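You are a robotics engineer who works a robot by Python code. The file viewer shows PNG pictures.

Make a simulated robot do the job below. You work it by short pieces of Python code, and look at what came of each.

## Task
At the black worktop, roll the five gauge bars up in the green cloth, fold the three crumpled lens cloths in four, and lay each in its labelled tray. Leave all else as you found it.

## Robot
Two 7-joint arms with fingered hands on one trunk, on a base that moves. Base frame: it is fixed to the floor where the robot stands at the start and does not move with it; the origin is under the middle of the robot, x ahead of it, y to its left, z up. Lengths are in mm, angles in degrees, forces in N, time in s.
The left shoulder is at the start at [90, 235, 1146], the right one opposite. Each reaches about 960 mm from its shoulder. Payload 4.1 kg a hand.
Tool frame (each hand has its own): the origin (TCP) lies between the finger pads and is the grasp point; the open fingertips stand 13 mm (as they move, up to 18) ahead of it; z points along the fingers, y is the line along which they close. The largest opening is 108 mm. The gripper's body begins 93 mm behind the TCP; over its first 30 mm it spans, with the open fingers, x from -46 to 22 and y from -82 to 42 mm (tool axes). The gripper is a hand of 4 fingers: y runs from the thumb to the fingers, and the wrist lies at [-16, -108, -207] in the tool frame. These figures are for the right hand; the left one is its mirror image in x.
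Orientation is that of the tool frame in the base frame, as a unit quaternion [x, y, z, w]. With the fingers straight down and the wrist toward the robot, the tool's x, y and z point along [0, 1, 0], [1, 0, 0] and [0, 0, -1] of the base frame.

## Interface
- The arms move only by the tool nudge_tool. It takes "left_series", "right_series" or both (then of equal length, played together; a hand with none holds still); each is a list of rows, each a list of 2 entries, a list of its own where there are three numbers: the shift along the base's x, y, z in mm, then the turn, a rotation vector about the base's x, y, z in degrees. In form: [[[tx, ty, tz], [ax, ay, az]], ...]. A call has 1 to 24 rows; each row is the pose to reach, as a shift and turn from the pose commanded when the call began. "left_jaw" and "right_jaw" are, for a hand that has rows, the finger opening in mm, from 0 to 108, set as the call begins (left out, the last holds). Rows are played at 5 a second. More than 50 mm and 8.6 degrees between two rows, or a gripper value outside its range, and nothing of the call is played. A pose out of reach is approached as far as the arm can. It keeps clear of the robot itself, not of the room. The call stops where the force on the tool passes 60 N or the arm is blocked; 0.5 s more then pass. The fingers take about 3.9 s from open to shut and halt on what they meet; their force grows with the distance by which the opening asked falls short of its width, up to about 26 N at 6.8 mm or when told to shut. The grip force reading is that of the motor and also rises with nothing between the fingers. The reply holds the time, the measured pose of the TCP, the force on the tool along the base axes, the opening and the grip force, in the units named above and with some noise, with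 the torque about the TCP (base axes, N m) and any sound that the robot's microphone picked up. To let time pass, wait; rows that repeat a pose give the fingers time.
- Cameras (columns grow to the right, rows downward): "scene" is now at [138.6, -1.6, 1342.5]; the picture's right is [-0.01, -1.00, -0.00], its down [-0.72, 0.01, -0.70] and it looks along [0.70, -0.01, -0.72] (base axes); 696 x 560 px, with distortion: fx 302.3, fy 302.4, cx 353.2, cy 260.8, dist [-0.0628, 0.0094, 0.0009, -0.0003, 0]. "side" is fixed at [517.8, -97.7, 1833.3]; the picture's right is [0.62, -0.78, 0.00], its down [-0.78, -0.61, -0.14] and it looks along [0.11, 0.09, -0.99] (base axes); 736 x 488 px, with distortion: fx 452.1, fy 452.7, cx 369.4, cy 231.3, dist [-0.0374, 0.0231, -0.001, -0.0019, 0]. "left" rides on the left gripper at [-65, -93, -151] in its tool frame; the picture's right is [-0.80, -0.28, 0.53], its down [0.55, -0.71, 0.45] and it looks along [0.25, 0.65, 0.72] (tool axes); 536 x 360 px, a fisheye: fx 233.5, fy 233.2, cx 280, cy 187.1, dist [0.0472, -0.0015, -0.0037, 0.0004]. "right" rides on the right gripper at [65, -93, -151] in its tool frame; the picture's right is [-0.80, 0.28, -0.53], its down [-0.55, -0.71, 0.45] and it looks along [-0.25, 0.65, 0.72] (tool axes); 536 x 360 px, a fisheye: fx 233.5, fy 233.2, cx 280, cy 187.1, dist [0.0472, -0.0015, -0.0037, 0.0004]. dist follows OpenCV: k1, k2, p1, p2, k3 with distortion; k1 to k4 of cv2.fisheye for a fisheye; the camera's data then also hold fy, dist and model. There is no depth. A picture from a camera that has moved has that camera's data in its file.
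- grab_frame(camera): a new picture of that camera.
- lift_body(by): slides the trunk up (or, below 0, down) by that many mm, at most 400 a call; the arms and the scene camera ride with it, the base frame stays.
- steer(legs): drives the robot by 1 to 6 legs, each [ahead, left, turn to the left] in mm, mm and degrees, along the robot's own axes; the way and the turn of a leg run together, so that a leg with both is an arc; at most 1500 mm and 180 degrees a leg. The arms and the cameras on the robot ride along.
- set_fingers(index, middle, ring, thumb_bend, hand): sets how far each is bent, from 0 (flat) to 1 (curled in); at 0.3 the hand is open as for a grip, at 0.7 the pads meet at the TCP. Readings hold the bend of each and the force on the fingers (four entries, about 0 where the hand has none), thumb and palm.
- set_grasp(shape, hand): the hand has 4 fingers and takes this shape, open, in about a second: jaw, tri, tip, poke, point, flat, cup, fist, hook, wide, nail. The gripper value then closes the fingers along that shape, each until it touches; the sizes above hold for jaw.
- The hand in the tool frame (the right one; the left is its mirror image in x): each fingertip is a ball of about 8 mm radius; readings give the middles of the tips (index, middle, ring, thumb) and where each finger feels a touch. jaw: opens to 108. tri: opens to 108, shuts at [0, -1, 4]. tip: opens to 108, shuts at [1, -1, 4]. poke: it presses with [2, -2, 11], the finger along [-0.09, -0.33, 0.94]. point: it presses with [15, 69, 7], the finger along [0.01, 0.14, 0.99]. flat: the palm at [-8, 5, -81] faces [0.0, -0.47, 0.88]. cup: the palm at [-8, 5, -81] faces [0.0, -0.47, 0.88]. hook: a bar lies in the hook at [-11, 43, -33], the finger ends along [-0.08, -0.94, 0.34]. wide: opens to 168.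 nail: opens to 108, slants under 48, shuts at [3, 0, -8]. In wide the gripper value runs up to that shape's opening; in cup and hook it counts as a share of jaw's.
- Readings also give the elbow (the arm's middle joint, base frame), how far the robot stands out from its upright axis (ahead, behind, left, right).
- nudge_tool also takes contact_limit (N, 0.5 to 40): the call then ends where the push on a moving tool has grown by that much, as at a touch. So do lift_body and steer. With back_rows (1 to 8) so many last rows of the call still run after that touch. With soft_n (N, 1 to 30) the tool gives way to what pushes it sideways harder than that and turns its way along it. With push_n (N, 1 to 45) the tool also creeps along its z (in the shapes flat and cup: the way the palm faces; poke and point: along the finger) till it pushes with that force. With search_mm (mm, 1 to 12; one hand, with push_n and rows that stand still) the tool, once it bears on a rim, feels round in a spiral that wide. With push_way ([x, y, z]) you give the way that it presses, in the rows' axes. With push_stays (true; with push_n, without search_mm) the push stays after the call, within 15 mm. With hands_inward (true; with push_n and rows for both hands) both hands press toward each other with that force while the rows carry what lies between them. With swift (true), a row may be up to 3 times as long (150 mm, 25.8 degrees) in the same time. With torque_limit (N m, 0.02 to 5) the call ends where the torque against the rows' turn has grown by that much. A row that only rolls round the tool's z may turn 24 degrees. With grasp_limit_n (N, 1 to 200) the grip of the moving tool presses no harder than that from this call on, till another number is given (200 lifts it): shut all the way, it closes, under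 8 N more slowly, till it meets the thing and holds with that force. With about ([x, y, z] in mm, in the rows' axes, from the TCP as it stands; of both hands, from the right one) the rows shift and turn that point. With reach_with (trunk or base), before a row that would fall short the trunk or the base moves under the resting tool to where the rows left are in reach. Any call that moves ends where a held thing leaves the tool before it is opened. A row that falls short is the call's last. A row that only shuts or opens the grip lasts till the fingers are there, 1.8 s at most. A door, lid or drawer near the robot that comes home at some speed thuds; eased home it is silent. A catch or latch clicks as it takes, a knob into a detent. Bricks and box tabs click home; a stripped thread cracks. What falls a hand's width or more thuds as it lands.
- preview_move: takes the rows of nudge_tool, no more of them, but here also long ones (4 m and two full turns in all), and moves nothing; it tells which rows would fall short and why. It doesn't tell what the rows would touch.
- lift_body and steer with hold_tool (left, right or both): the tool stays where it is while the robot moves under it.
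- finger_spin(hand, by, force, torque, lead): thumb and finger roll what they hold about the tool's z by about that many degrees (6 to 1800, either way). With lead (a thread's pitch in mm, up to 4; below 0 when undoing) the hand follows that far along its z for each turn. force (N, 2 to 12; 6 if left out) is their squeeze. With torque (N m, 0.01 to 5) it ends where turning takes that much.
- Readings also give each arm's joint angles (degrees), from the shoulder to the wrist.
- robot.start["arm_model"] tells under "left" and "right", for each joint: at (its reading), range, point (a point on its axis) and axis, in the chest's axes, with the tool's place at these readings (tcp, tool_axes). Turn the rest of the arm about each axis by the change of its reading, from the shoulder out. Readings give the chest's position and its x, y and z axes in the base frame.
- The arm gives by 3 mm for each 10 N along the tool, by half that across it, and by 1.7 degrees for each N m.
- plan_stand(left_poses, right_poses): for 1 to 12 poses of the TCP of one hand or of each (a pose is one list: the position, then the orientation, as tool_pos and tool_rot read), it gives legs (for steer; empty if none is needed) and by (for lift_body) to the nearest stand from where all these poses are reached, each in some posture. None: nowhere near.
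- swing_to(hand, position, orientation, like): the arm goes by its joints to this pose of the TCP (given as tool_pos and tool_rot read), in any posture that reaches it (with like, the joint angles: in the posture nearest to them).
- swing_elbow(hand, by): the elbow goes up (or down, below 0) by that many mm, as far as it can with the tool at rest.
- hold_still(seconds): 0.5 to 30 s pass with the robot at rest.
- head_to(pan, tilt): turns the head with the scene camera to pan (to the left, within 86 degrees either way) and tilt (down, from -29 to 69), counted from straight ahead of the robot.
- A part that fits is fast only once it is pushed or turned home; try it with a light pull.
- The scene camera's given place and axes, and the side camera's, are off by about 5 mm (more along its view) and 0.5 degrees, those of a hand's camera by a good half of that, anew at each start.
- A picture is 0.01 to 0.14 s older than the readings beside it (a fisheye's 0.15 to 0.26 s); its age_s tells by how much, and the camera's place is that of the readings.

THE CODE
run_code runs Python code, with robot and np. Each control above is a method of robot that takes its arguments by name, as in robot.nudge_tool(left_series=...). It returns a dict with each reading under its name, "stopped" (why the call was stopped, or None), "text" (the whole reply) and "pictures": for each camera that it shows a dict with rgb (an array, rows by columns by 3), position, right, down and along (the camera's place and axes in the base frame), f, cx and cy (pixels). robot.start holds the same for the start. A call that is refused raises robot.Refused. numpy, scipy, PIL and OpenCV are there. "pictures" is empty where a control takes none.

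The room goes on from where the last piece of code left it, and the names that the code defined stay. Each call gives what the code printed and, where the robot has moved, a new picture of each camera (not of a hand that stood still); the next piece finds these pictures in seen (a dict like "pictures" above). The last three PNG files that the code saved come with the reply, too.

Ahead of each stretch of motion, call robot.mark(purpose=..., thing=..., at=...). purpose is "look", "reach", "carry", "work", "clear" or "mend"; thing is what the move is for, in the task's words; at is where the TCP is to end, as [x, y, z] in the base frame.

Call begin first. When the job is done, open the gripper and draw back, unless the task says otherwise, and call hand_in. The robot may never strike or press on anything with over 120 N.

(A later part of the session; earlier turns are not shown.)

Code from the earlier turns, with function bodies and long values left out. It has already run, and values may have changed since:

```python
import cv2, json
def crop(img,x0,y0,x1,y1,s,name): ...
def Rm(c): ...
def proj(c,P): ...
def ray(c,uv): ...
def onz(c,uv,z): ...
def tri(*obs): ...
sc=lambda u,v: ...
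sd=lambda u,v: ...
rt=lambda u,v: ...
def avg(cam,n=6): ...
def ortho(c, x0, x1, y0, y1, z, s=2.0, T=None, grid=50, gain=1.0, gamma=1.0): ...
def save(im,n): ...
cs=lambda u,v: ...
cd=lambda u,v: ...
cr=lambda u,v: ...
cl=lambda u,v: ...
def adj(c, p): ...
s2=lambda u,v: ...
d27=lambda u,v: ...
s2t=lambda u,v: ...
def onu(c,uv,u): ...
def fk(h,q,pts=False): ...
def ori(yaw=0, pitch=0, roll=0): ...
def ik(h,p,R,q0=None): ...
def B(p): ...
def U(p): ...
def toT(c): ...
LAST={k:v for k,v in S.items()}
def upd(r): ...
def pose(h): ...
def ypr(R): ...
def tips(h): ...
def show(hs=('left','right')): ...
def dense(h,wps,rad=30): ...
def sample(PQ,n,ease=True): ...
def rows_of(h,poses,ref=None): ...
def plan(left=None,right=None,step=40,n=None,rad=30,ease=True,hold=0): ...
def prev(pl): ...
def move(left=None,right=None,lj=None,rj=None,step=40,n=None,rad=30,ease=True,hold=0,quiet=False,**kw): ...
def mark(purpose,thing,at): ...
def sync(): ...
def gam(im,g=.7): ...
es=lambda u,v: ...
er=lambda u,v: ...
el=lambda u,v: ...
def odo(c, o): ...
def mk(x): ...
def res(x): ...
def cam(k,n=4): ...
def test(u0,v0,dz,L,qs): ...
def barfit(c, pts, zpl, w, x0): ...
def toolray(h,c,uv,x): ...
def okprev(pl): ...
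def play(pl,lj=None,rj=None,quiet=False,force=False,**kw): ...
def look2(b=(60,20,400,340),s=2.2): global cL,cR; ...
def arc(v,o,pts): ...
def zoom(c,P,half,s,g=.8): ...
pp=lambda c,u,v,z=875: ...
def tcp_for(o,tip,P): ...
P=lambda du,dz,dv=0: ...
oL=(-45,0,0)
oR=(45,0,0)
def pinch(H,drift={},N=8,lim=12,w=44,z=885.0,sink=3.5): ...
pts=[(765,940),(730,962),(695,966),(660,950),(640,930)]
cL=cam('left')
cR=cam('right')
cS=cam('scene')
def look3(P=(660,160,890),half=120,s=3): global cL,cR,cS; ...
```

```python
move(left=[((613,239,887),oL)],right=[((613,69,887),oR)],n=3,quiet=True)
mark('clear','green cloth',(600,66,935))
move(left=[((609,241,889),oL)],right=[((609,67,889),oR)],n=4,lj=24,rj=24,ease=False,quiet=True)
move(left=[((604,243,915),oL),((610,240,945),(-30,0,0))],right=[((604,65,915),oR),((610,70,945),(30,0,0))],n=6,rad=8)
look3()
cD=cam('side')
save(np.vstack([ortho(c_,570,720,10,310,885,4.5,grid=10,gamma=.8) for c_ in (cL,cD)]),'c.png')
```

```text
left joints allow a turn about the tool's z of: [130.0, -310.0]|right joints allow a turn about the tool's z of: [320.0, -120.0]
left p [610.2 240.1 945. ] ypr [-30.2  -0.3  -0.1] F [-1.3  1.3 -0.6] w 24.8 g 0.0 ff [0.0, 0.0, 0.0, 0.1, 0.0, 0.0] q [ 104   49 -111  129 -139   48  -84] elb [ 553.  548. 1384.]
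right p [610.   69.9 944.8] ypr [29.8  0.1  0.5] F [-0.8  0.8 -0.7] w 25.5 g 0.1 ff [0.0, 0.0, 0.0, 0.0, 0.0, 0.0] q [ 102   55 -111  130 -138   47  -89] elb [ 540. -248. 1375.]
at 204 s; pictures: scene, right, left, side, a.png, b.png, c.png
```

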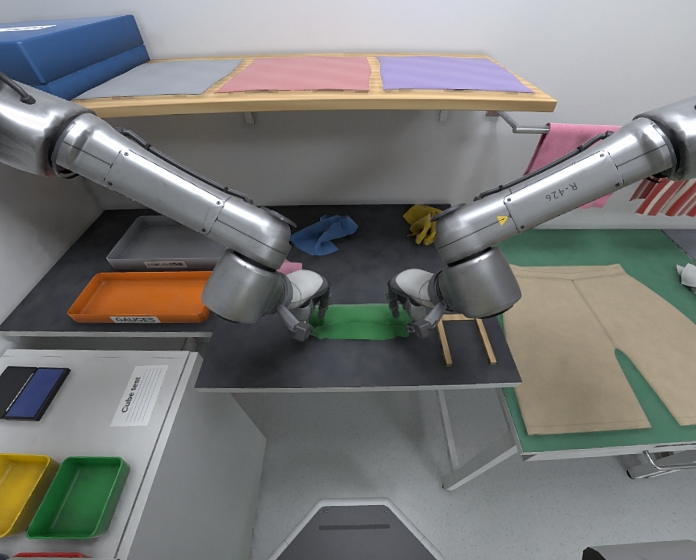

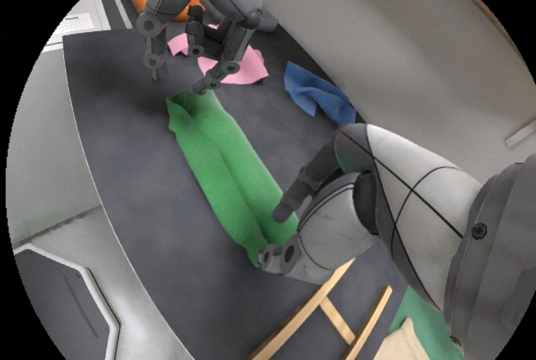

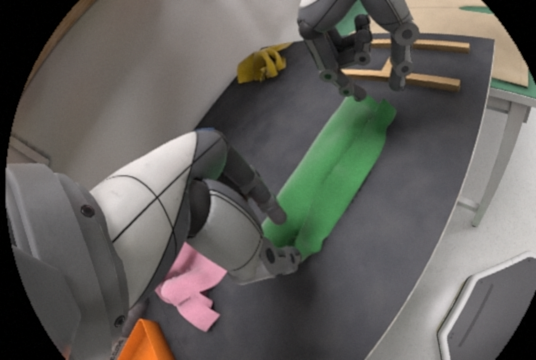

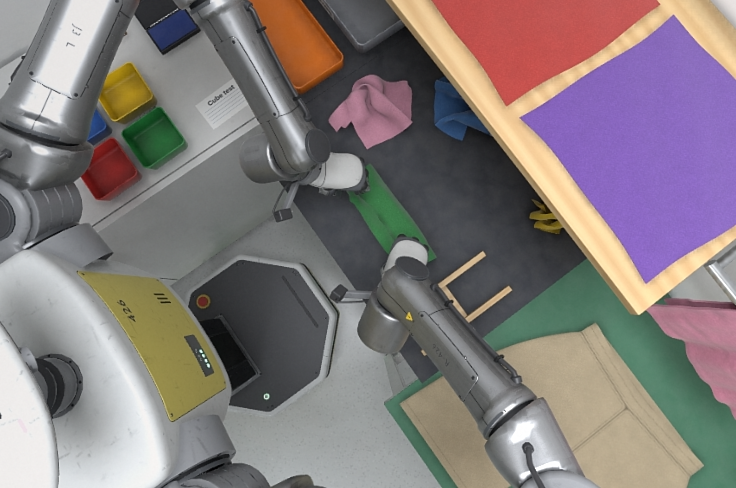

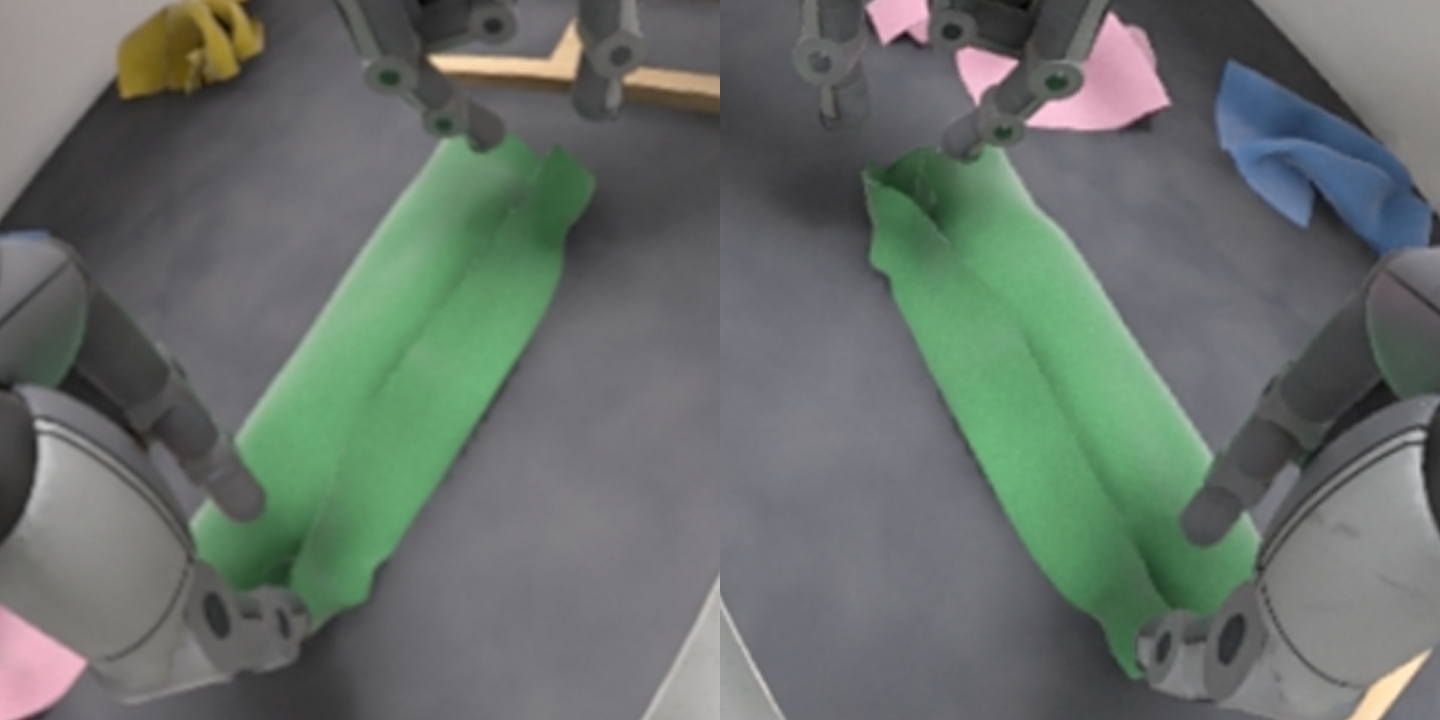

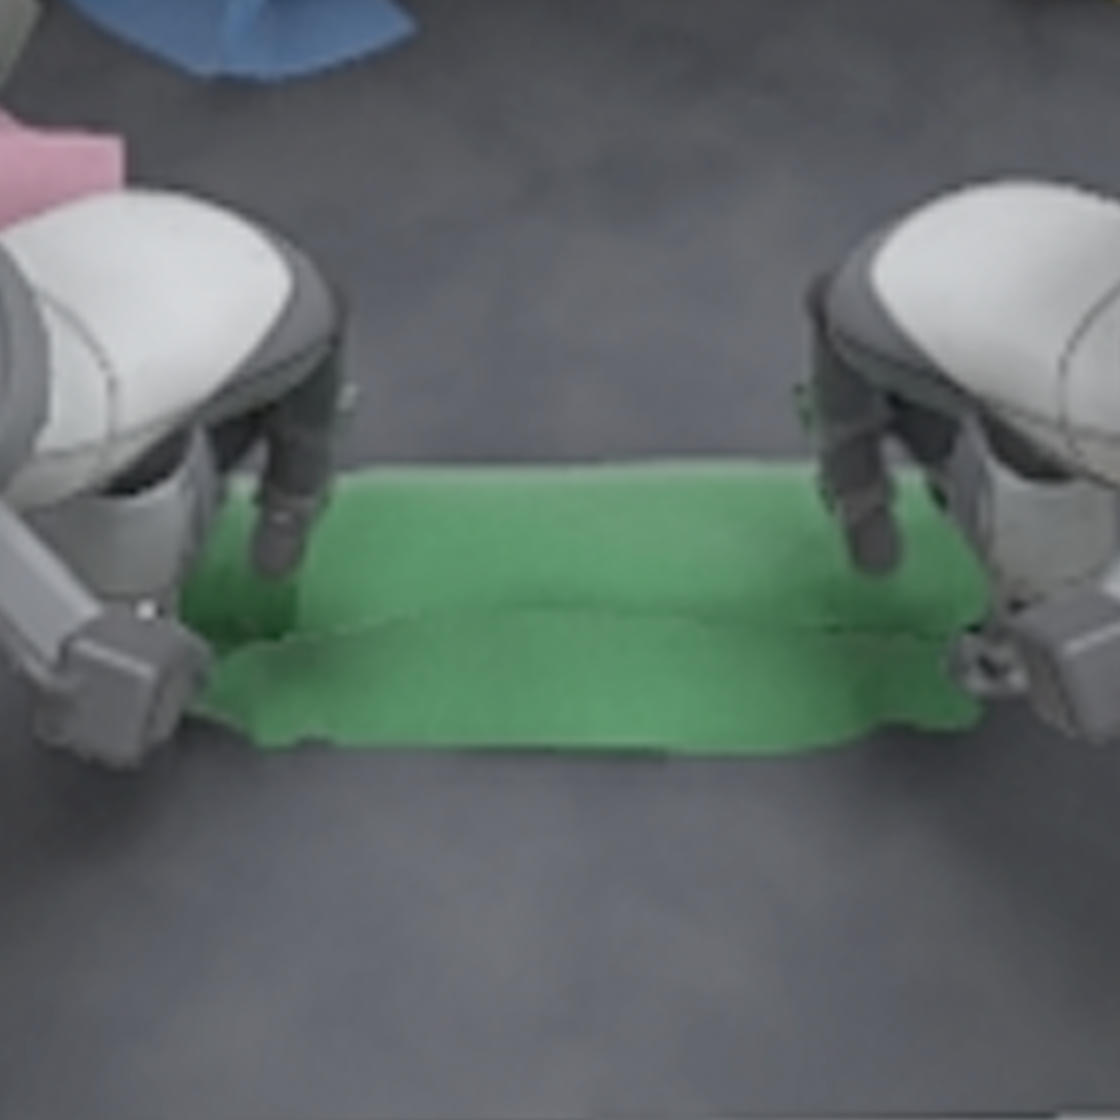

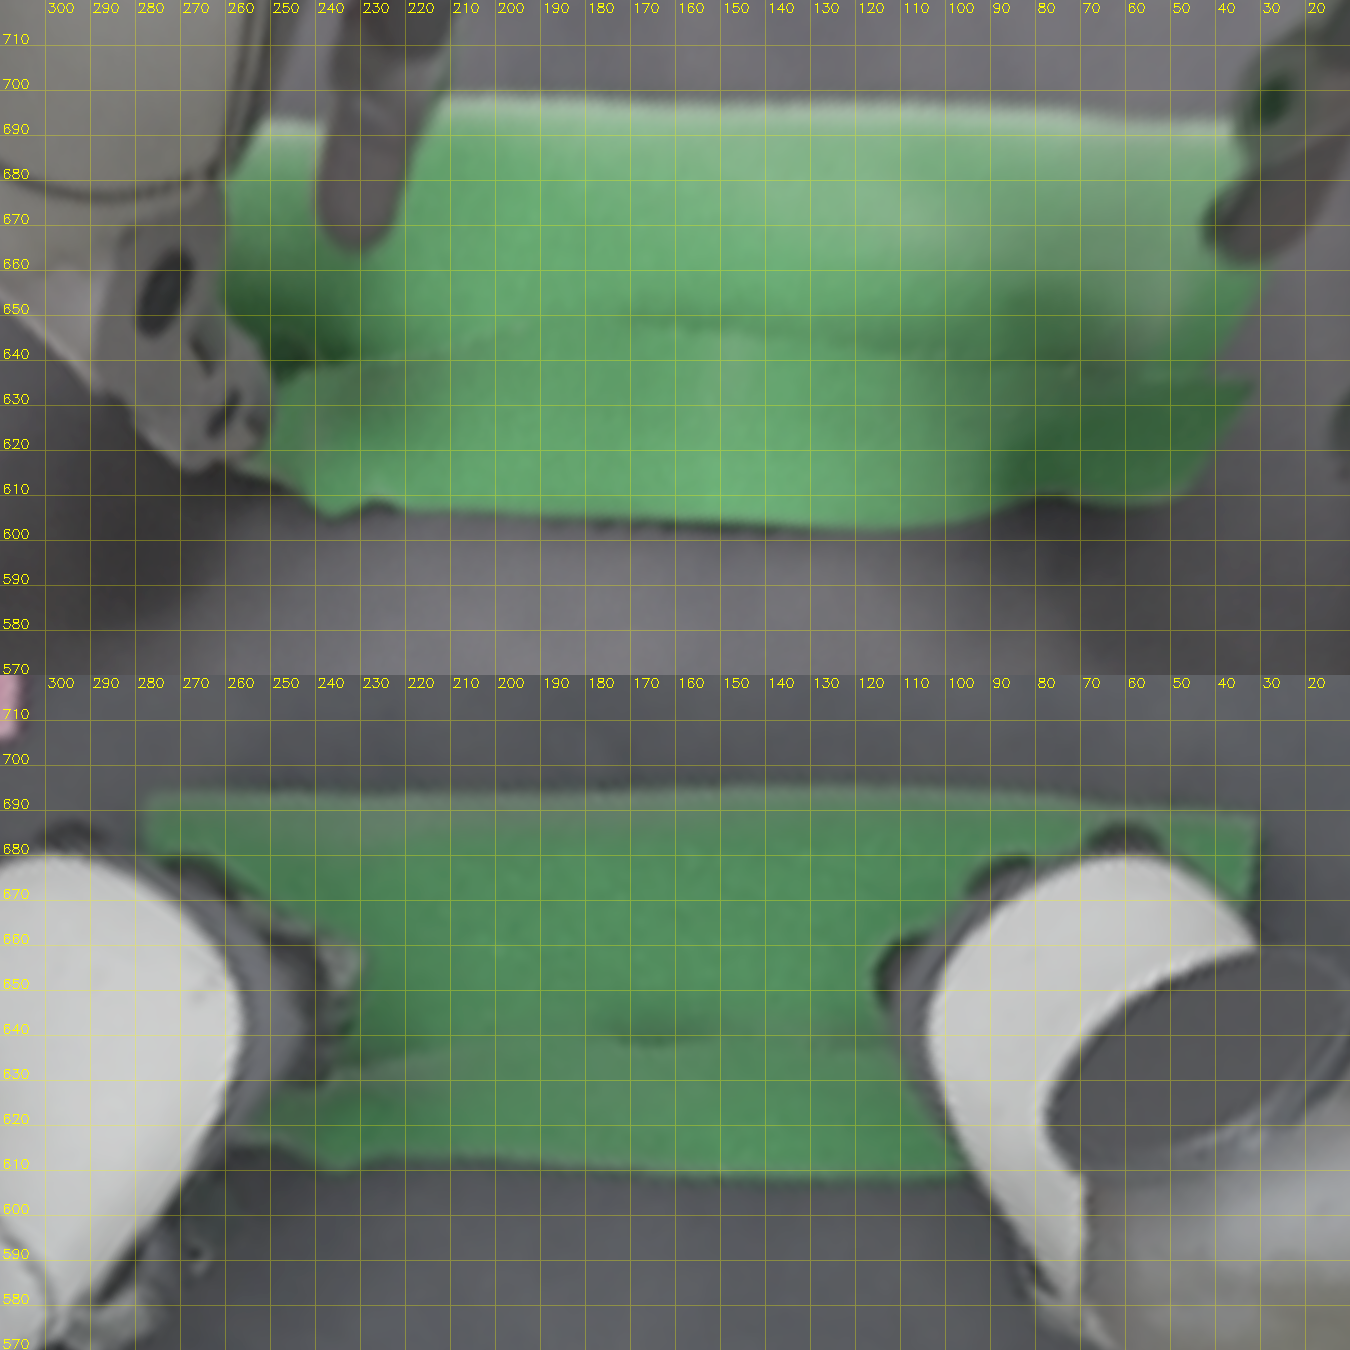

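```python
show()
cs=cam('side'); cc=cam('scene')
save(cs['rgb'],'a.png'); save(cc['rgb'],'b.png')
```

```text
left p [610.2 240.1 945. ] ypr [-30.2  -0.3  -0.1] F [-1.3  1.3 -0.6] w 24.8 g 0.0 ff [0.0, 0.0, 0.0, 0.1, 0.0, 0.0] q [ 104   49 -111  129 -139   48  -84] elb [ 553.  548. 1384.]
right p [610.   69.9 944.8] ypr [29.8  0.1  0.5] F [-0.8  0.8 -0.7] w 25.5 g 0.1 ff [0.0, 0.0, 0.0, 0.0, 0.0, 0.0] q [ 102   55 -111  130 -138   47  -89] elb [ 540. -248. 1375.]
at 204 s; pictures: a.png, b.png
```

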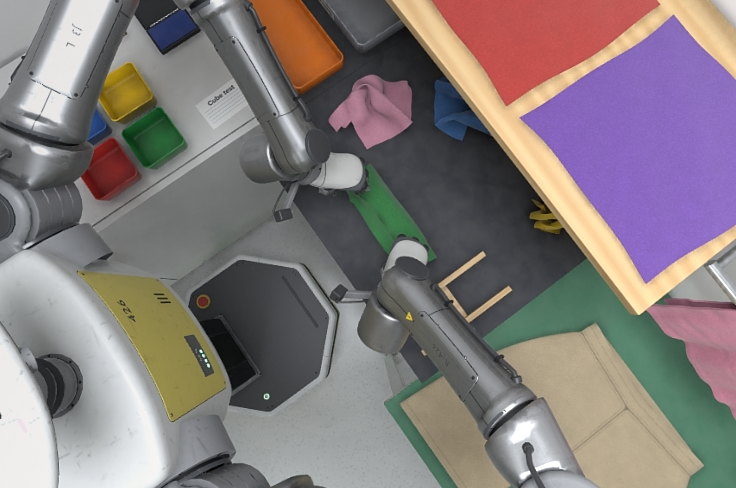

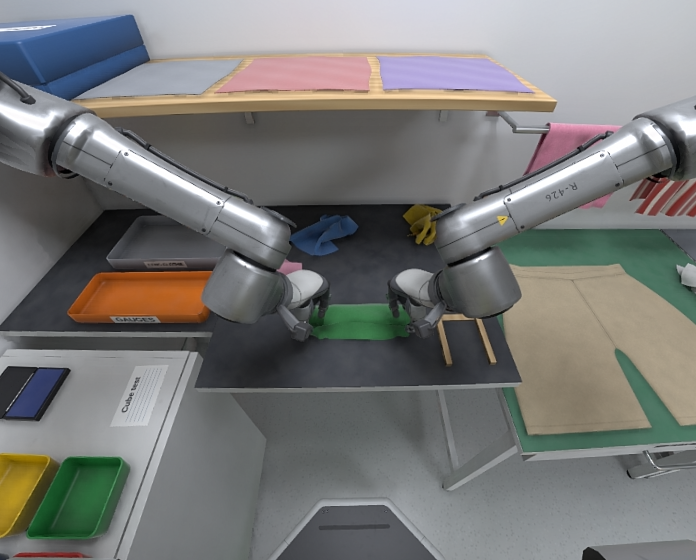

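```python
look3((650,155,885),130,3)
c=cam('side',8)
save(ortho(c,540,760,-20,330,876,s=3.5,gamma=.7),'c.png')
```

```text
at 204 s; pictures: a.png, b.png, c.png
```

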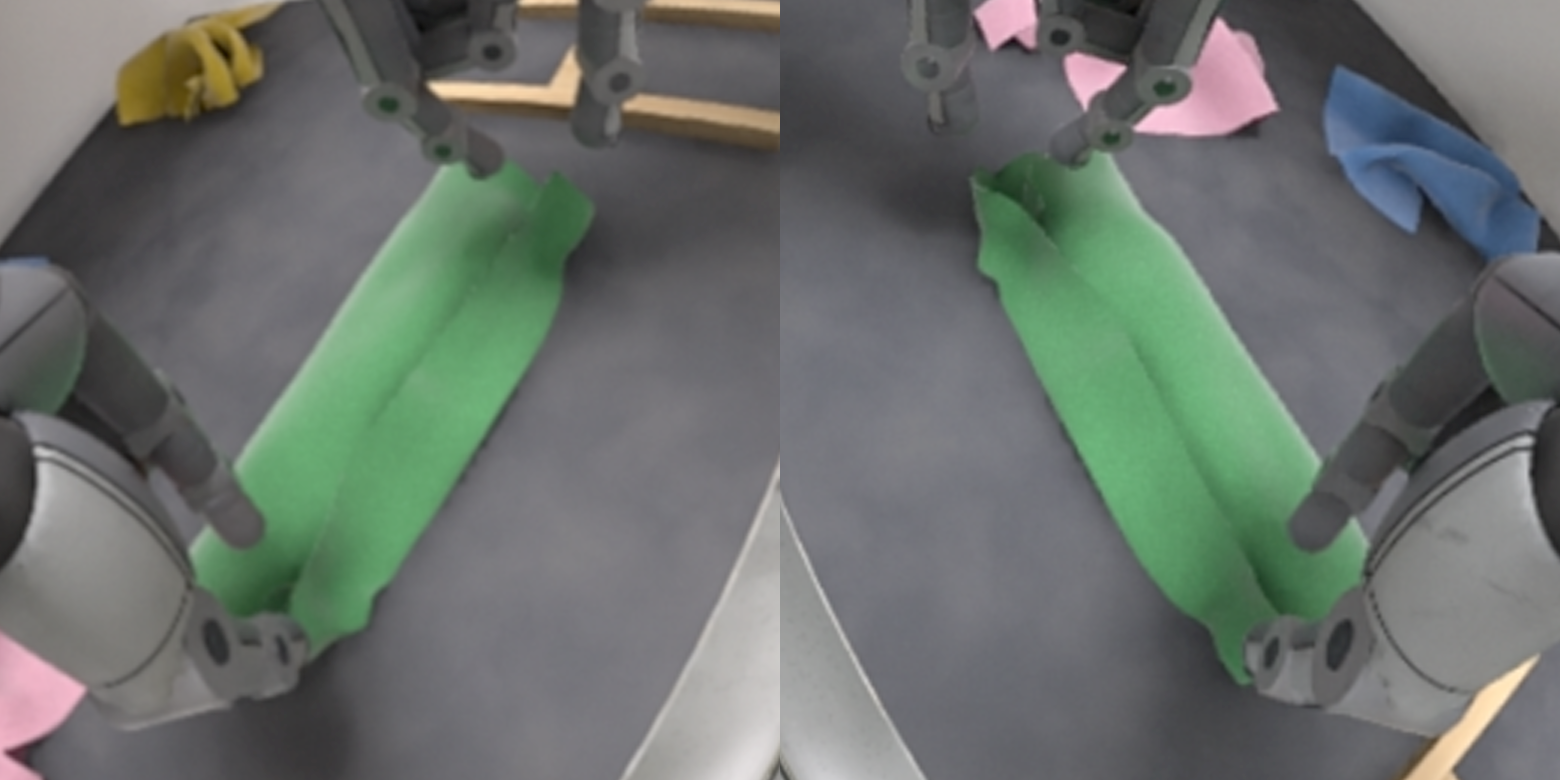

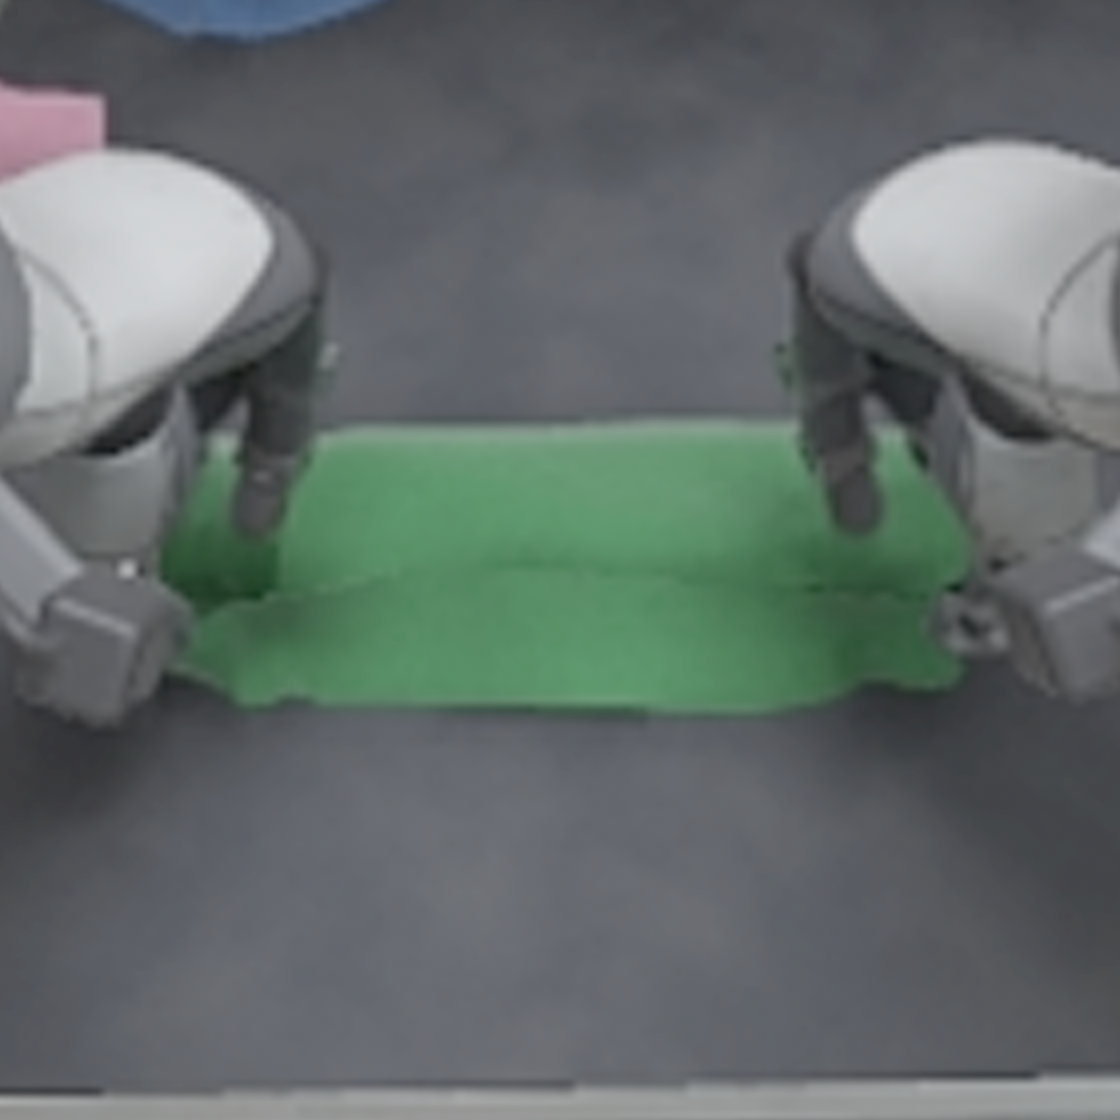

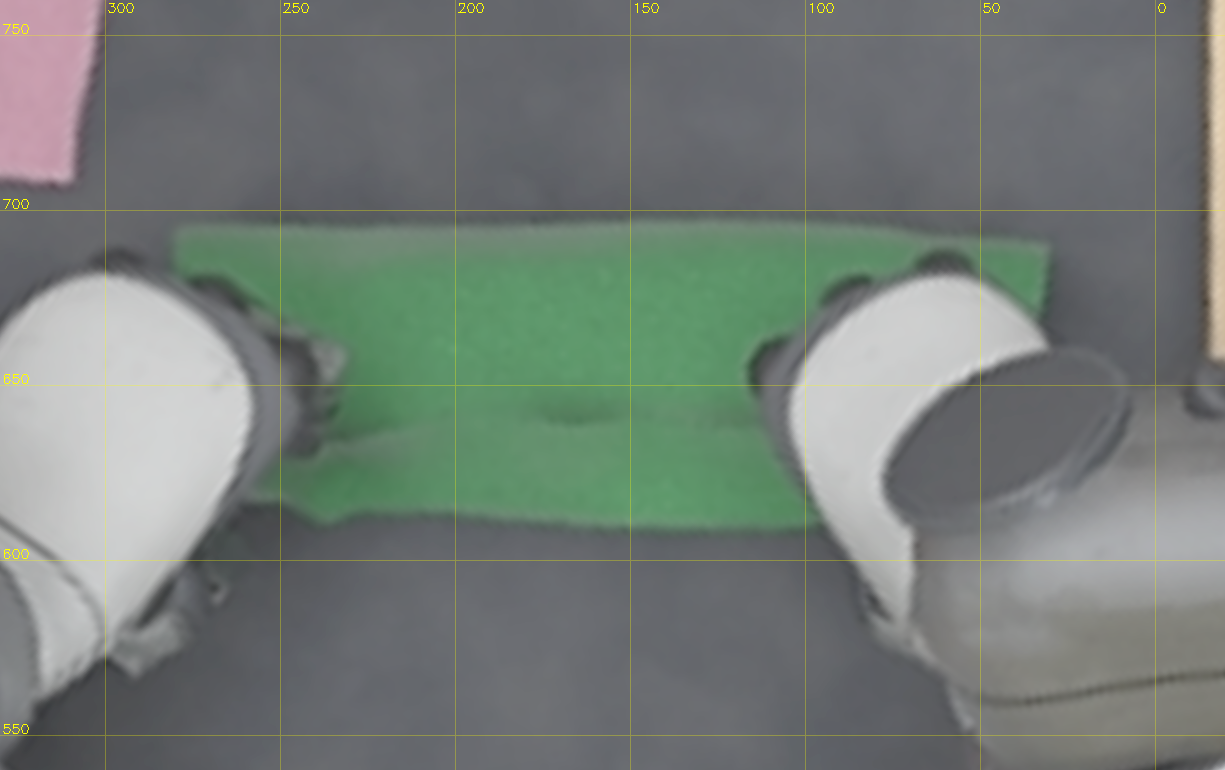

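```python
cL=cam('left',8);cR=cam('right',8);cS=cam('scene',8);cD=cam('side',8)
for c in (cL,cR,cS,cD): print(np.round(c['position']))
def enh(im):
    g=im[...,1].astype(np.float32); h=g-cv2.GaussianBlur(g,(0,0),10)
    o=np.clip(im.astype(np.float32)+3*h[...,None],0,255).astype(np.uint8); return o
def og(c,z,box=(590,710,10,300),s=2.6,grid=20):
    im=enh(ortho(c,*box,z,s=s,grid=0,gamma=.8)).copy()
    x0,x1,y0,y1=box
    ov=im.copy()
    for x in np.arange(np.ceil(x0/grid)*grid,x1,grid):
        v=int((x1-x)*s); cv2.line(ov,(0,v),(im.shape[1],v),(255,255,0),1)
    for y in np.arange(np.ceil(y0/50)*50,y1,50):
        u=int((y1-y)*s); cv2.line(ov,(u,0),(u,im.shape[0]),(255,255,0),1)
    im=cv2.addWeighted(ov,.2,im,.8,0)
    for x in np.arange(np.ceil(x0/grid)*grid,x1,grid): cv2.putText(im,str(int(x)),(2,int((x1-x)*s)-2),0,.4,(255,255,0),1)
    for y in np.arange(np.ceil(y0/50)*50,y1,50): cv2.putText(im,str(int(y)),(int((y1-y)*s)+2,12),0,.4,(255,255,0),1)
    return im
save(np.vstack([np.hstack([og(c,z) for z in (880,892)]) for c in (cL,cR,cS,cD)]),'a.png')
```

```text
[ 493.  232. 1099.]
[ 497.   78. 1096.]
[ 280.  170. 1445.]
[ 524.   49. 1832.]
at 204 s; pictures: a.png
```

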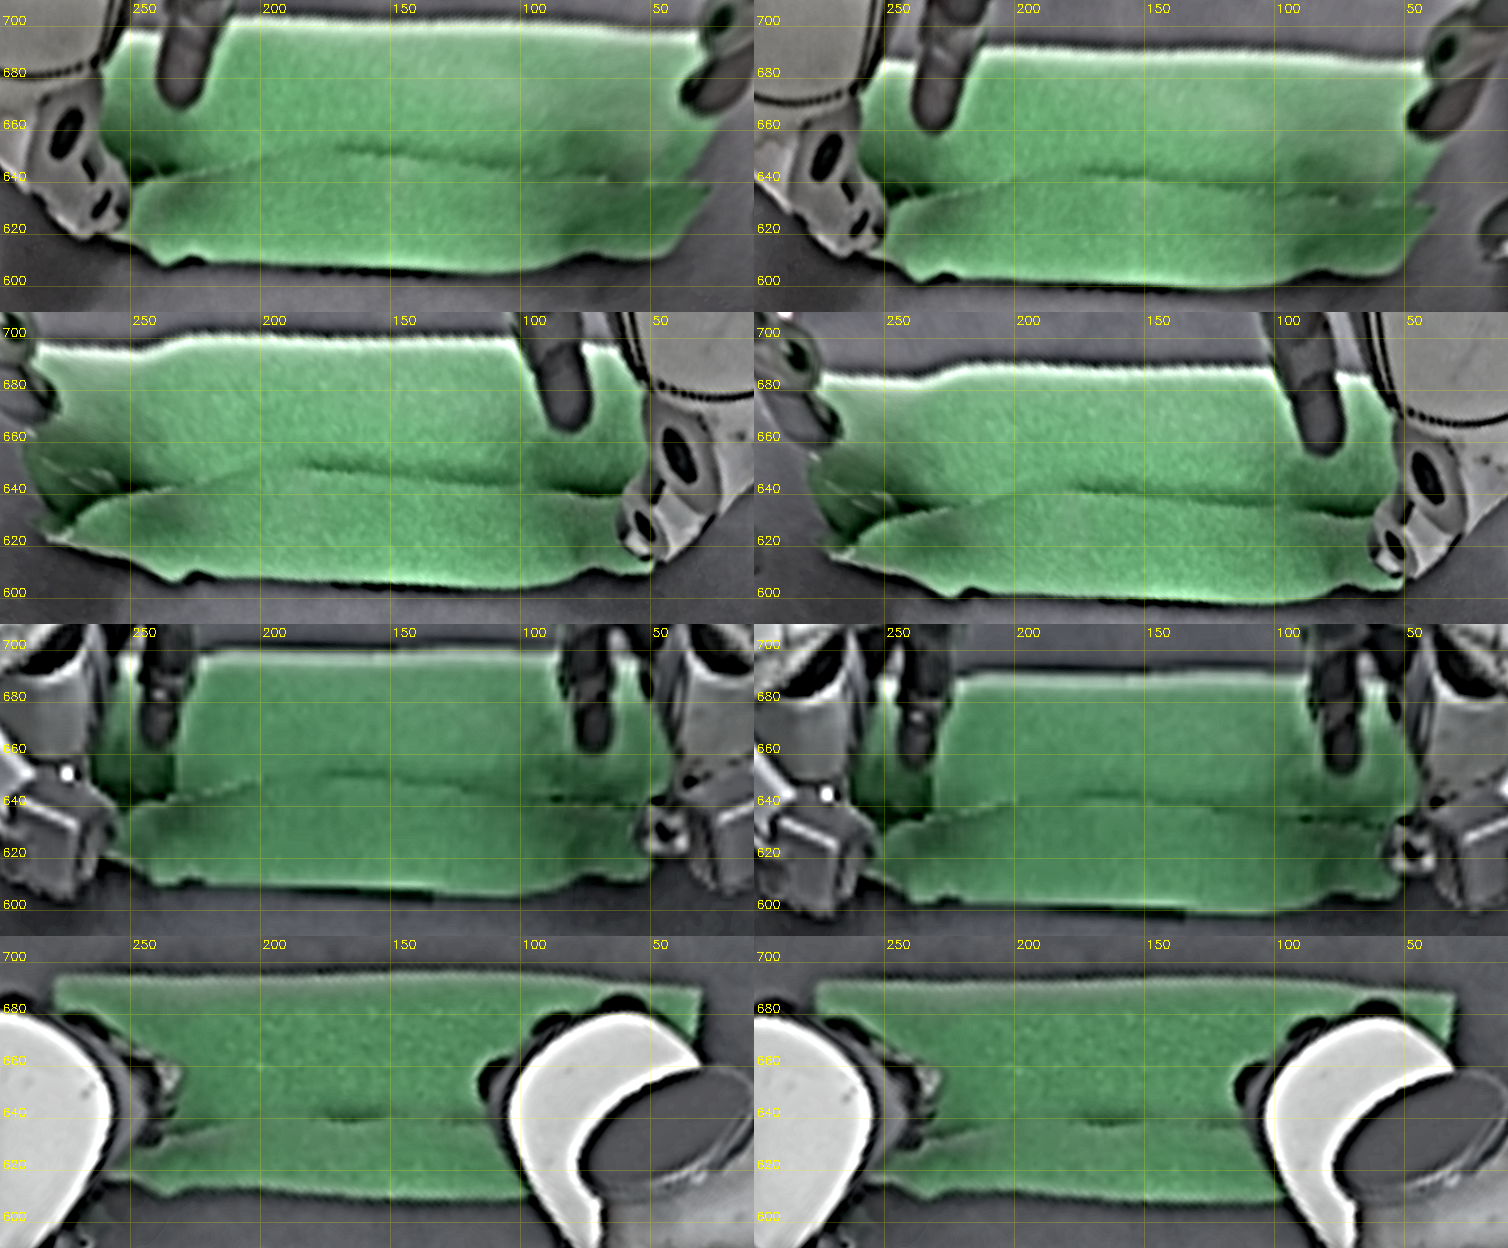

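```python
oL=(-8,5,-4); oR=(8,5,4)
# check the sign of the roll: top of each hand must lean outward
print('up-axis L',-ori(*oL)[:,2].round(2),'R',-ori(*oR)[:,2].round(2))
tL=(10,62,4); tR=(-10,62,4)
vL,vR=214,96
def wp(u,z): return (tcp_for(oL,tL,(u,vL,z)),oL),(tcp_for(oR,tR,(u,vR,z)),oR)
pts=[(650,915),(646,909),(637,903),(631,892),(628,884)]
W=[wp(*p) for p in pts]
print(W[-1])
camL=W[-1][0][0]+ori(*oL)@np.array([-65,-93,-151]); camR=W[-1][1][0]+ori(*oR)@np.array([65,-93,-151]); print('cam gap',camL-camR)
for nm,t in (('idx',(9,61,4)),('mid',(-10,62,4)),('ring',(-28,62,0)),('th',(-7,-61,2))): print(nm,(W[-1][1][0]+ori(*oR)@np.array(t)).round(1))
E=wp(560,882)
pl=plan(left=[w[0] for w in W]+[E[0]],right=[w[1] for w in W]+[E[1]],n=16,rad=0)
print(okprev(pl))
```

```text
up-axis L [0.1 0.1 1. ] R [ 0.1 -0.1  1. ]
((array([565.9, 212.9, 894.1]), (-8, 5, -4)), (array([565.9,  97.1, 894.1]), (8, 5, 4)))
cam gap [ 0.  30.3  0. ]
idx [624.5 114.6 885.4]
mid [628.  96. 884.]
ring [630.8  78.  886.7]
th [506.5  81.8 896.9]
True
at 204 s; pictures: scene, side
```

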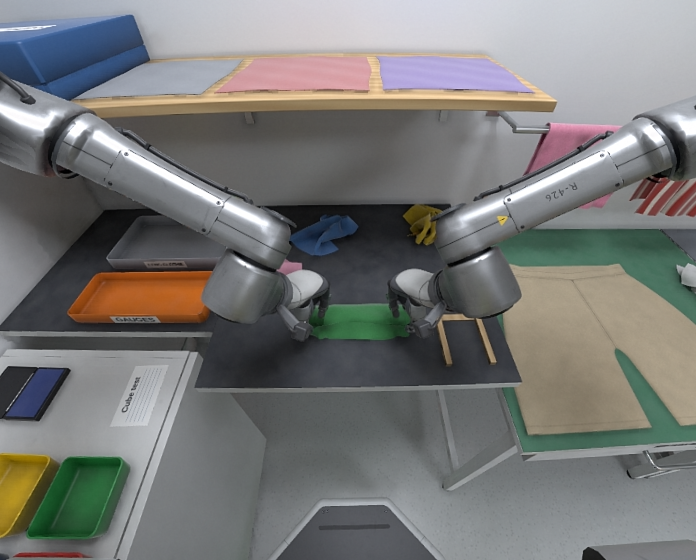

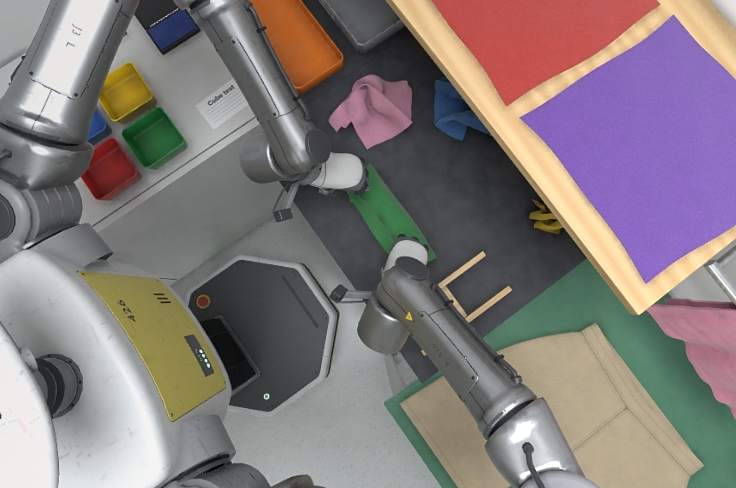

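```python
oL=(-10,5,-5); oR=(10,5,5); vL,vR=215,96
W=[wp(*p) for p in pts]
camL=W[-1][0][0]+ori(*oL)@np.array([-65,-93,-151]); camR=W[-1][1][0]+ori(*oR)@np.array([65,-93,-151]); print('cam gap',camL-camR)
mark('reach','green cloth',W[1][0][0])
upd(robot.set_grasp(shape='jaw',hand='left')); upd(robot.set_grasp(shape='jaw',hand='right')); sync()
print(np.array(LAST['left_fingertips']))
A=wp(650,925)
move(left=[A[0],W[1][0]],right=[A[1],W[1][1]],n=7,rad=12,grasp_limit_n=200)
print(tips('left').round(1),tips('right').round(1))
```

```text
cam gap [ 0.  47.2  0. ]
[[ -7.6  61.3   3.3]
 [  9.9  60.9   3.9]
 [ 28.5  61.4   0.3]
 [  7.8 -60.7   2.4]]
left joints allow a turn about the tool's z of: [160.0, -50.0]|right joints allow a turn about the tool's z of: [50.0, -150.0]
left p [583.4 216.3 919.1] ypr [-9.9  5.4 -5.2] F [-2.4  3.4  1.7] w 104.0 g 0.1 ff [0.1, 0.0, 0.0, 0.1, 0.1, 0.0] q [  98   42 -105  128 -132   62  -66] elb [ 578.  517. 1339.]
right p [583.8  95.2 919.2] ypr [9.8 4.8 4.6] F [-0.3  0.3  0.3] w 105.6 g 0.1 ff [0.1, 0.1, 0.1, 0.0, 0.0, 0.0] q [  96   47 -104  130 -134   64  -69] elb [ 570. -210. 1332.]
[[642.  198.  910.8]
 [644.4 215.3 908.6]
 [648.3 233.7 910.5]
 [524.9 234.2 921.7]] [[641.8 113.9 910.5]
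 [645.3  96.3 909. ]
 [649.7  79.3 911.8]
 [524.8  76.7 922.6]]
at 208 s; pictures: scene, right, left, side
```

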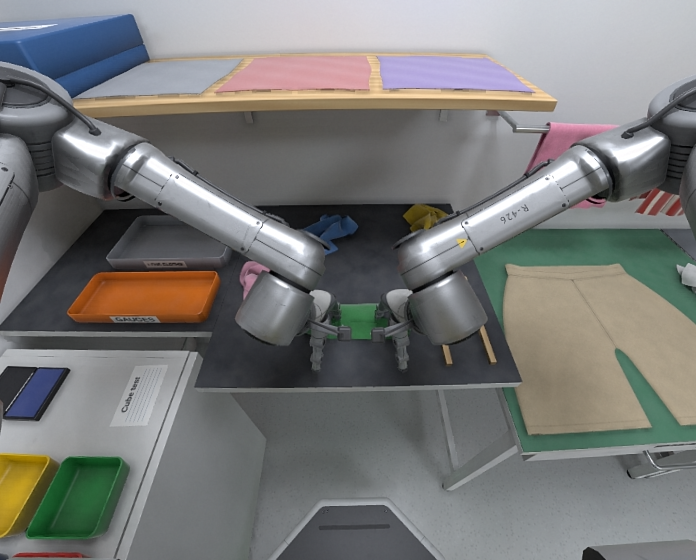

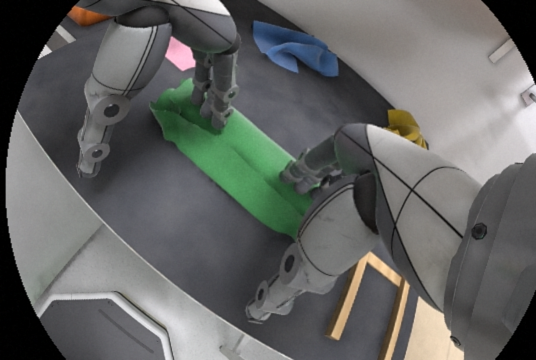

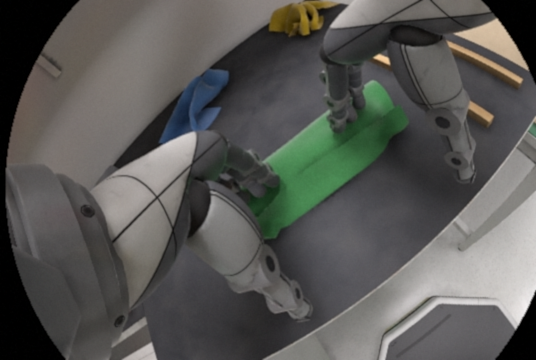

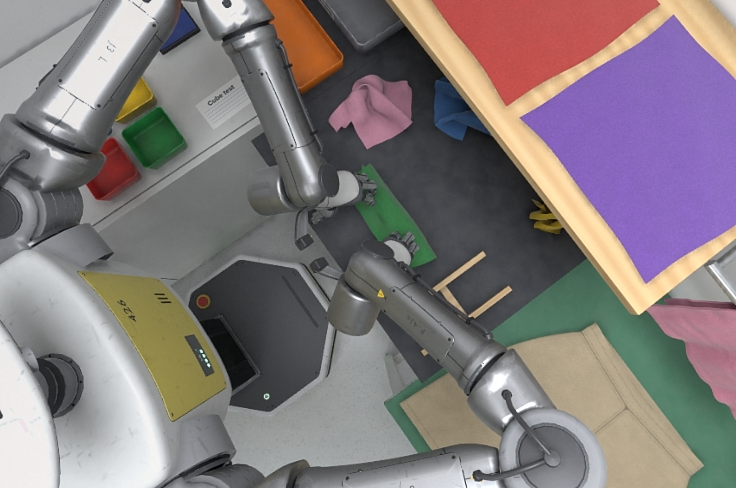

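```python
W=[wp(*p) for p in [(638,903),(632,893),(627,884)]]
mark('work','green cloth',wp(560,882)[0][0])
move(left=[w[0] for w in W],right=[w[1] for w in W],n=6,rad=5)
print(tips('left').round(1),tips('right').round(1))
look3((630,155,885),110,3.4)
```

```text
left joints allow a turn about the tool's z of: [170.0, -50.0]|right joints allow a turn about the tool's z of: [50.0, -160.0]
left p [563.4 215.9 896.8] ypr [-10.    4.5  -4.9] F [-5.   1.9  8.9] w 104.0 g 0.0 ff [0.0, 0.1, 0.0, 0.2, 0.0, 0.0] q [  95   39 -106  130 -138   66  -62] elb [ 585.  506. 1315.]
right p [563.7  95.5 895.9] ypr [9.9 4.3 4.5] F [-0.6  2.5  4.4] w 105.6 g 0.0 ff [0.0, 0.0, 0.0, 0.0, 0.1, 0.0] q [  92   44 -105  132 -140   68  -65] elb [ 578. -203. 1305.]
[[622.  197.6 889.3]
 [624.2 213.8 887.5]
 [627.  231.8 890.2]
 [504.9 233.9 898.6]] [[621.8 114.3 887.7]
 [625.1  95.8 886.3]
 [629.7  79.7 889.1]
 [504.6  77.5 897.5]]
at 210 s; pictures: scene, right, left, side, a.png, b.png
```

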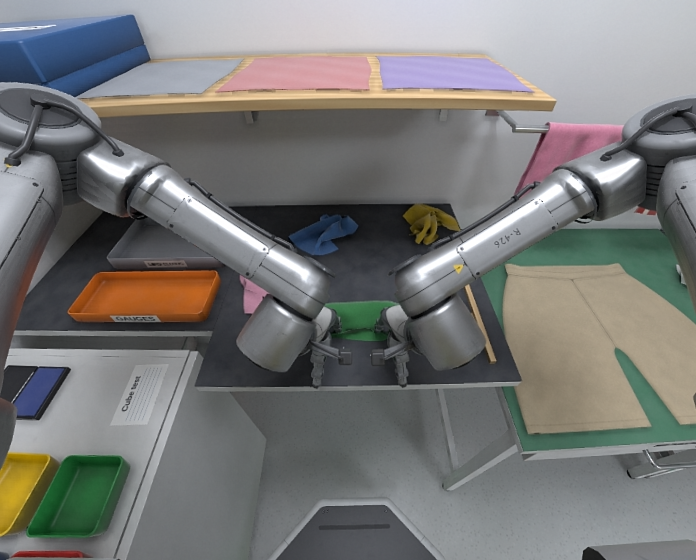

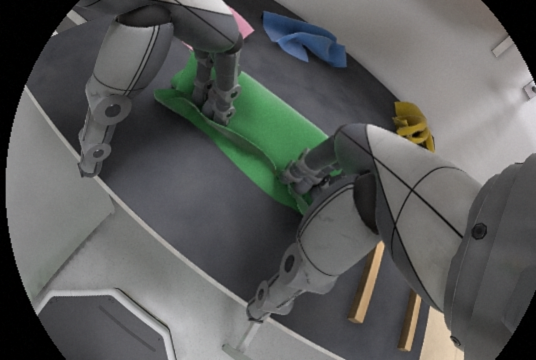

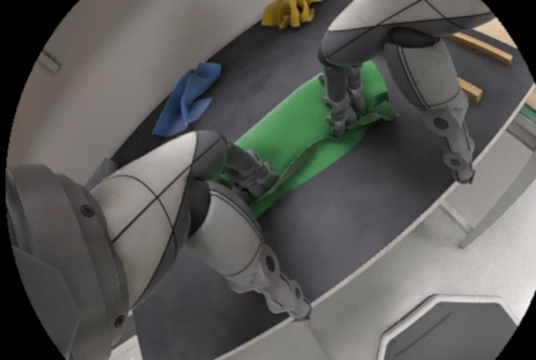

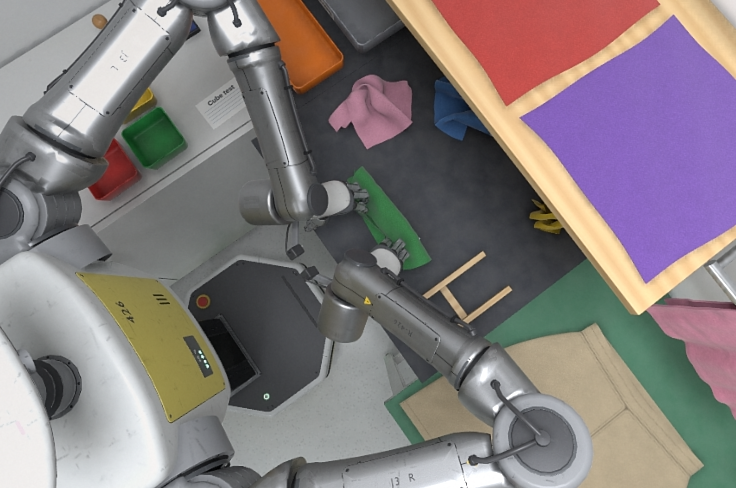

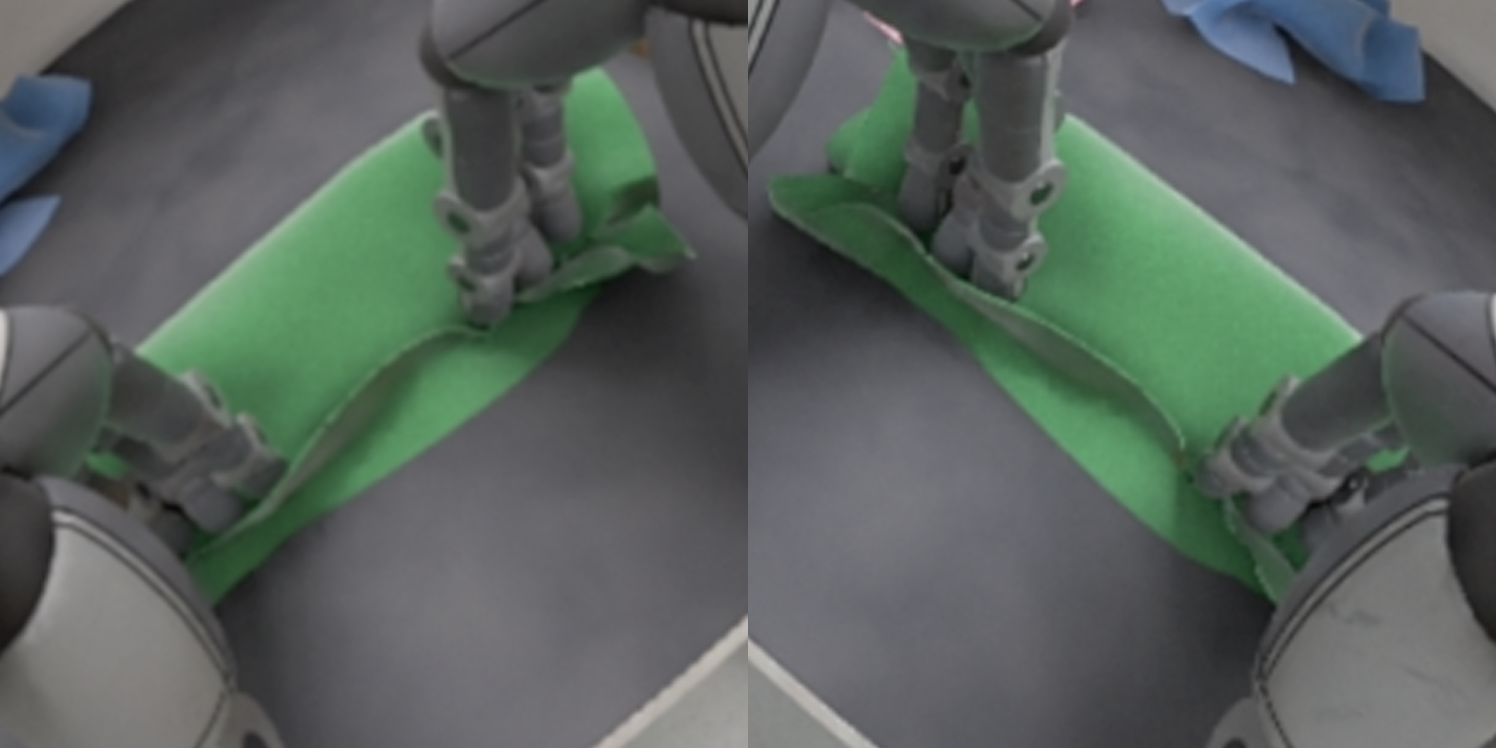

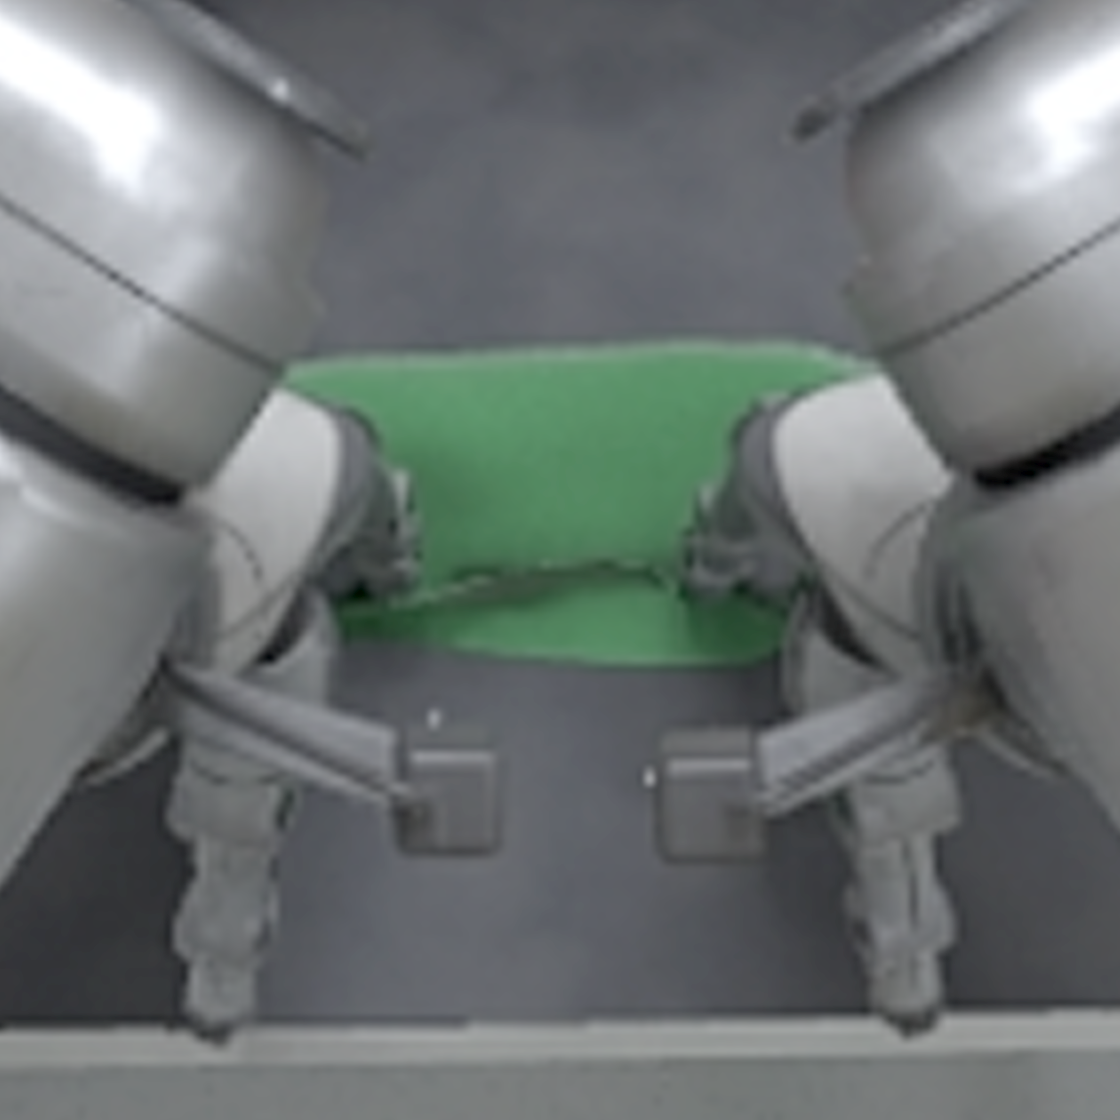

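```python
W=[wp(*p) for p in [(618,884.5),(605,883),(562,882.5),(556,905)]]
move(left=[w[0] for w in W],right=[w[1] for w in W],n=12,rad=6)
look3((630,155,885),120,3.1)
c=cam('side',8)
save(ortho(c,540,760,-20,330,880,s=3.5,gamma=.7),'c.png')
```

```text
left joints allow a turn about the tool's z of: [170.0, -40.0]|right joints allow a turn about the tool's z of: [40.0, 0.0]
left p [493.4 216.3 915.7] ypr [-9.9  5.3 -5.1] F [-0.2  1.9  0.2] w 104.0 g 0.2 ff [0.1, 0.0, 0.0, 0.0, 0.0, 0.1] q [  94   35 -102  141 -137   79  -53] elb [ 593.  483. 1304.]
right p [493.4  95.2 915.7] ypr [9.8 4.8 4.6] F [ 0.5  0.1 -1.6] w 105.6 g 0.0 ff [0.0, 0.1, 0.1, 0.0, 0.0, 0.1] q [  91   40 -102  144 -139   80  -56] elb [ 587. -179. 1294.]
at 212 s; pictures: scene, right, left, side, a.png, b.png, c.png
```

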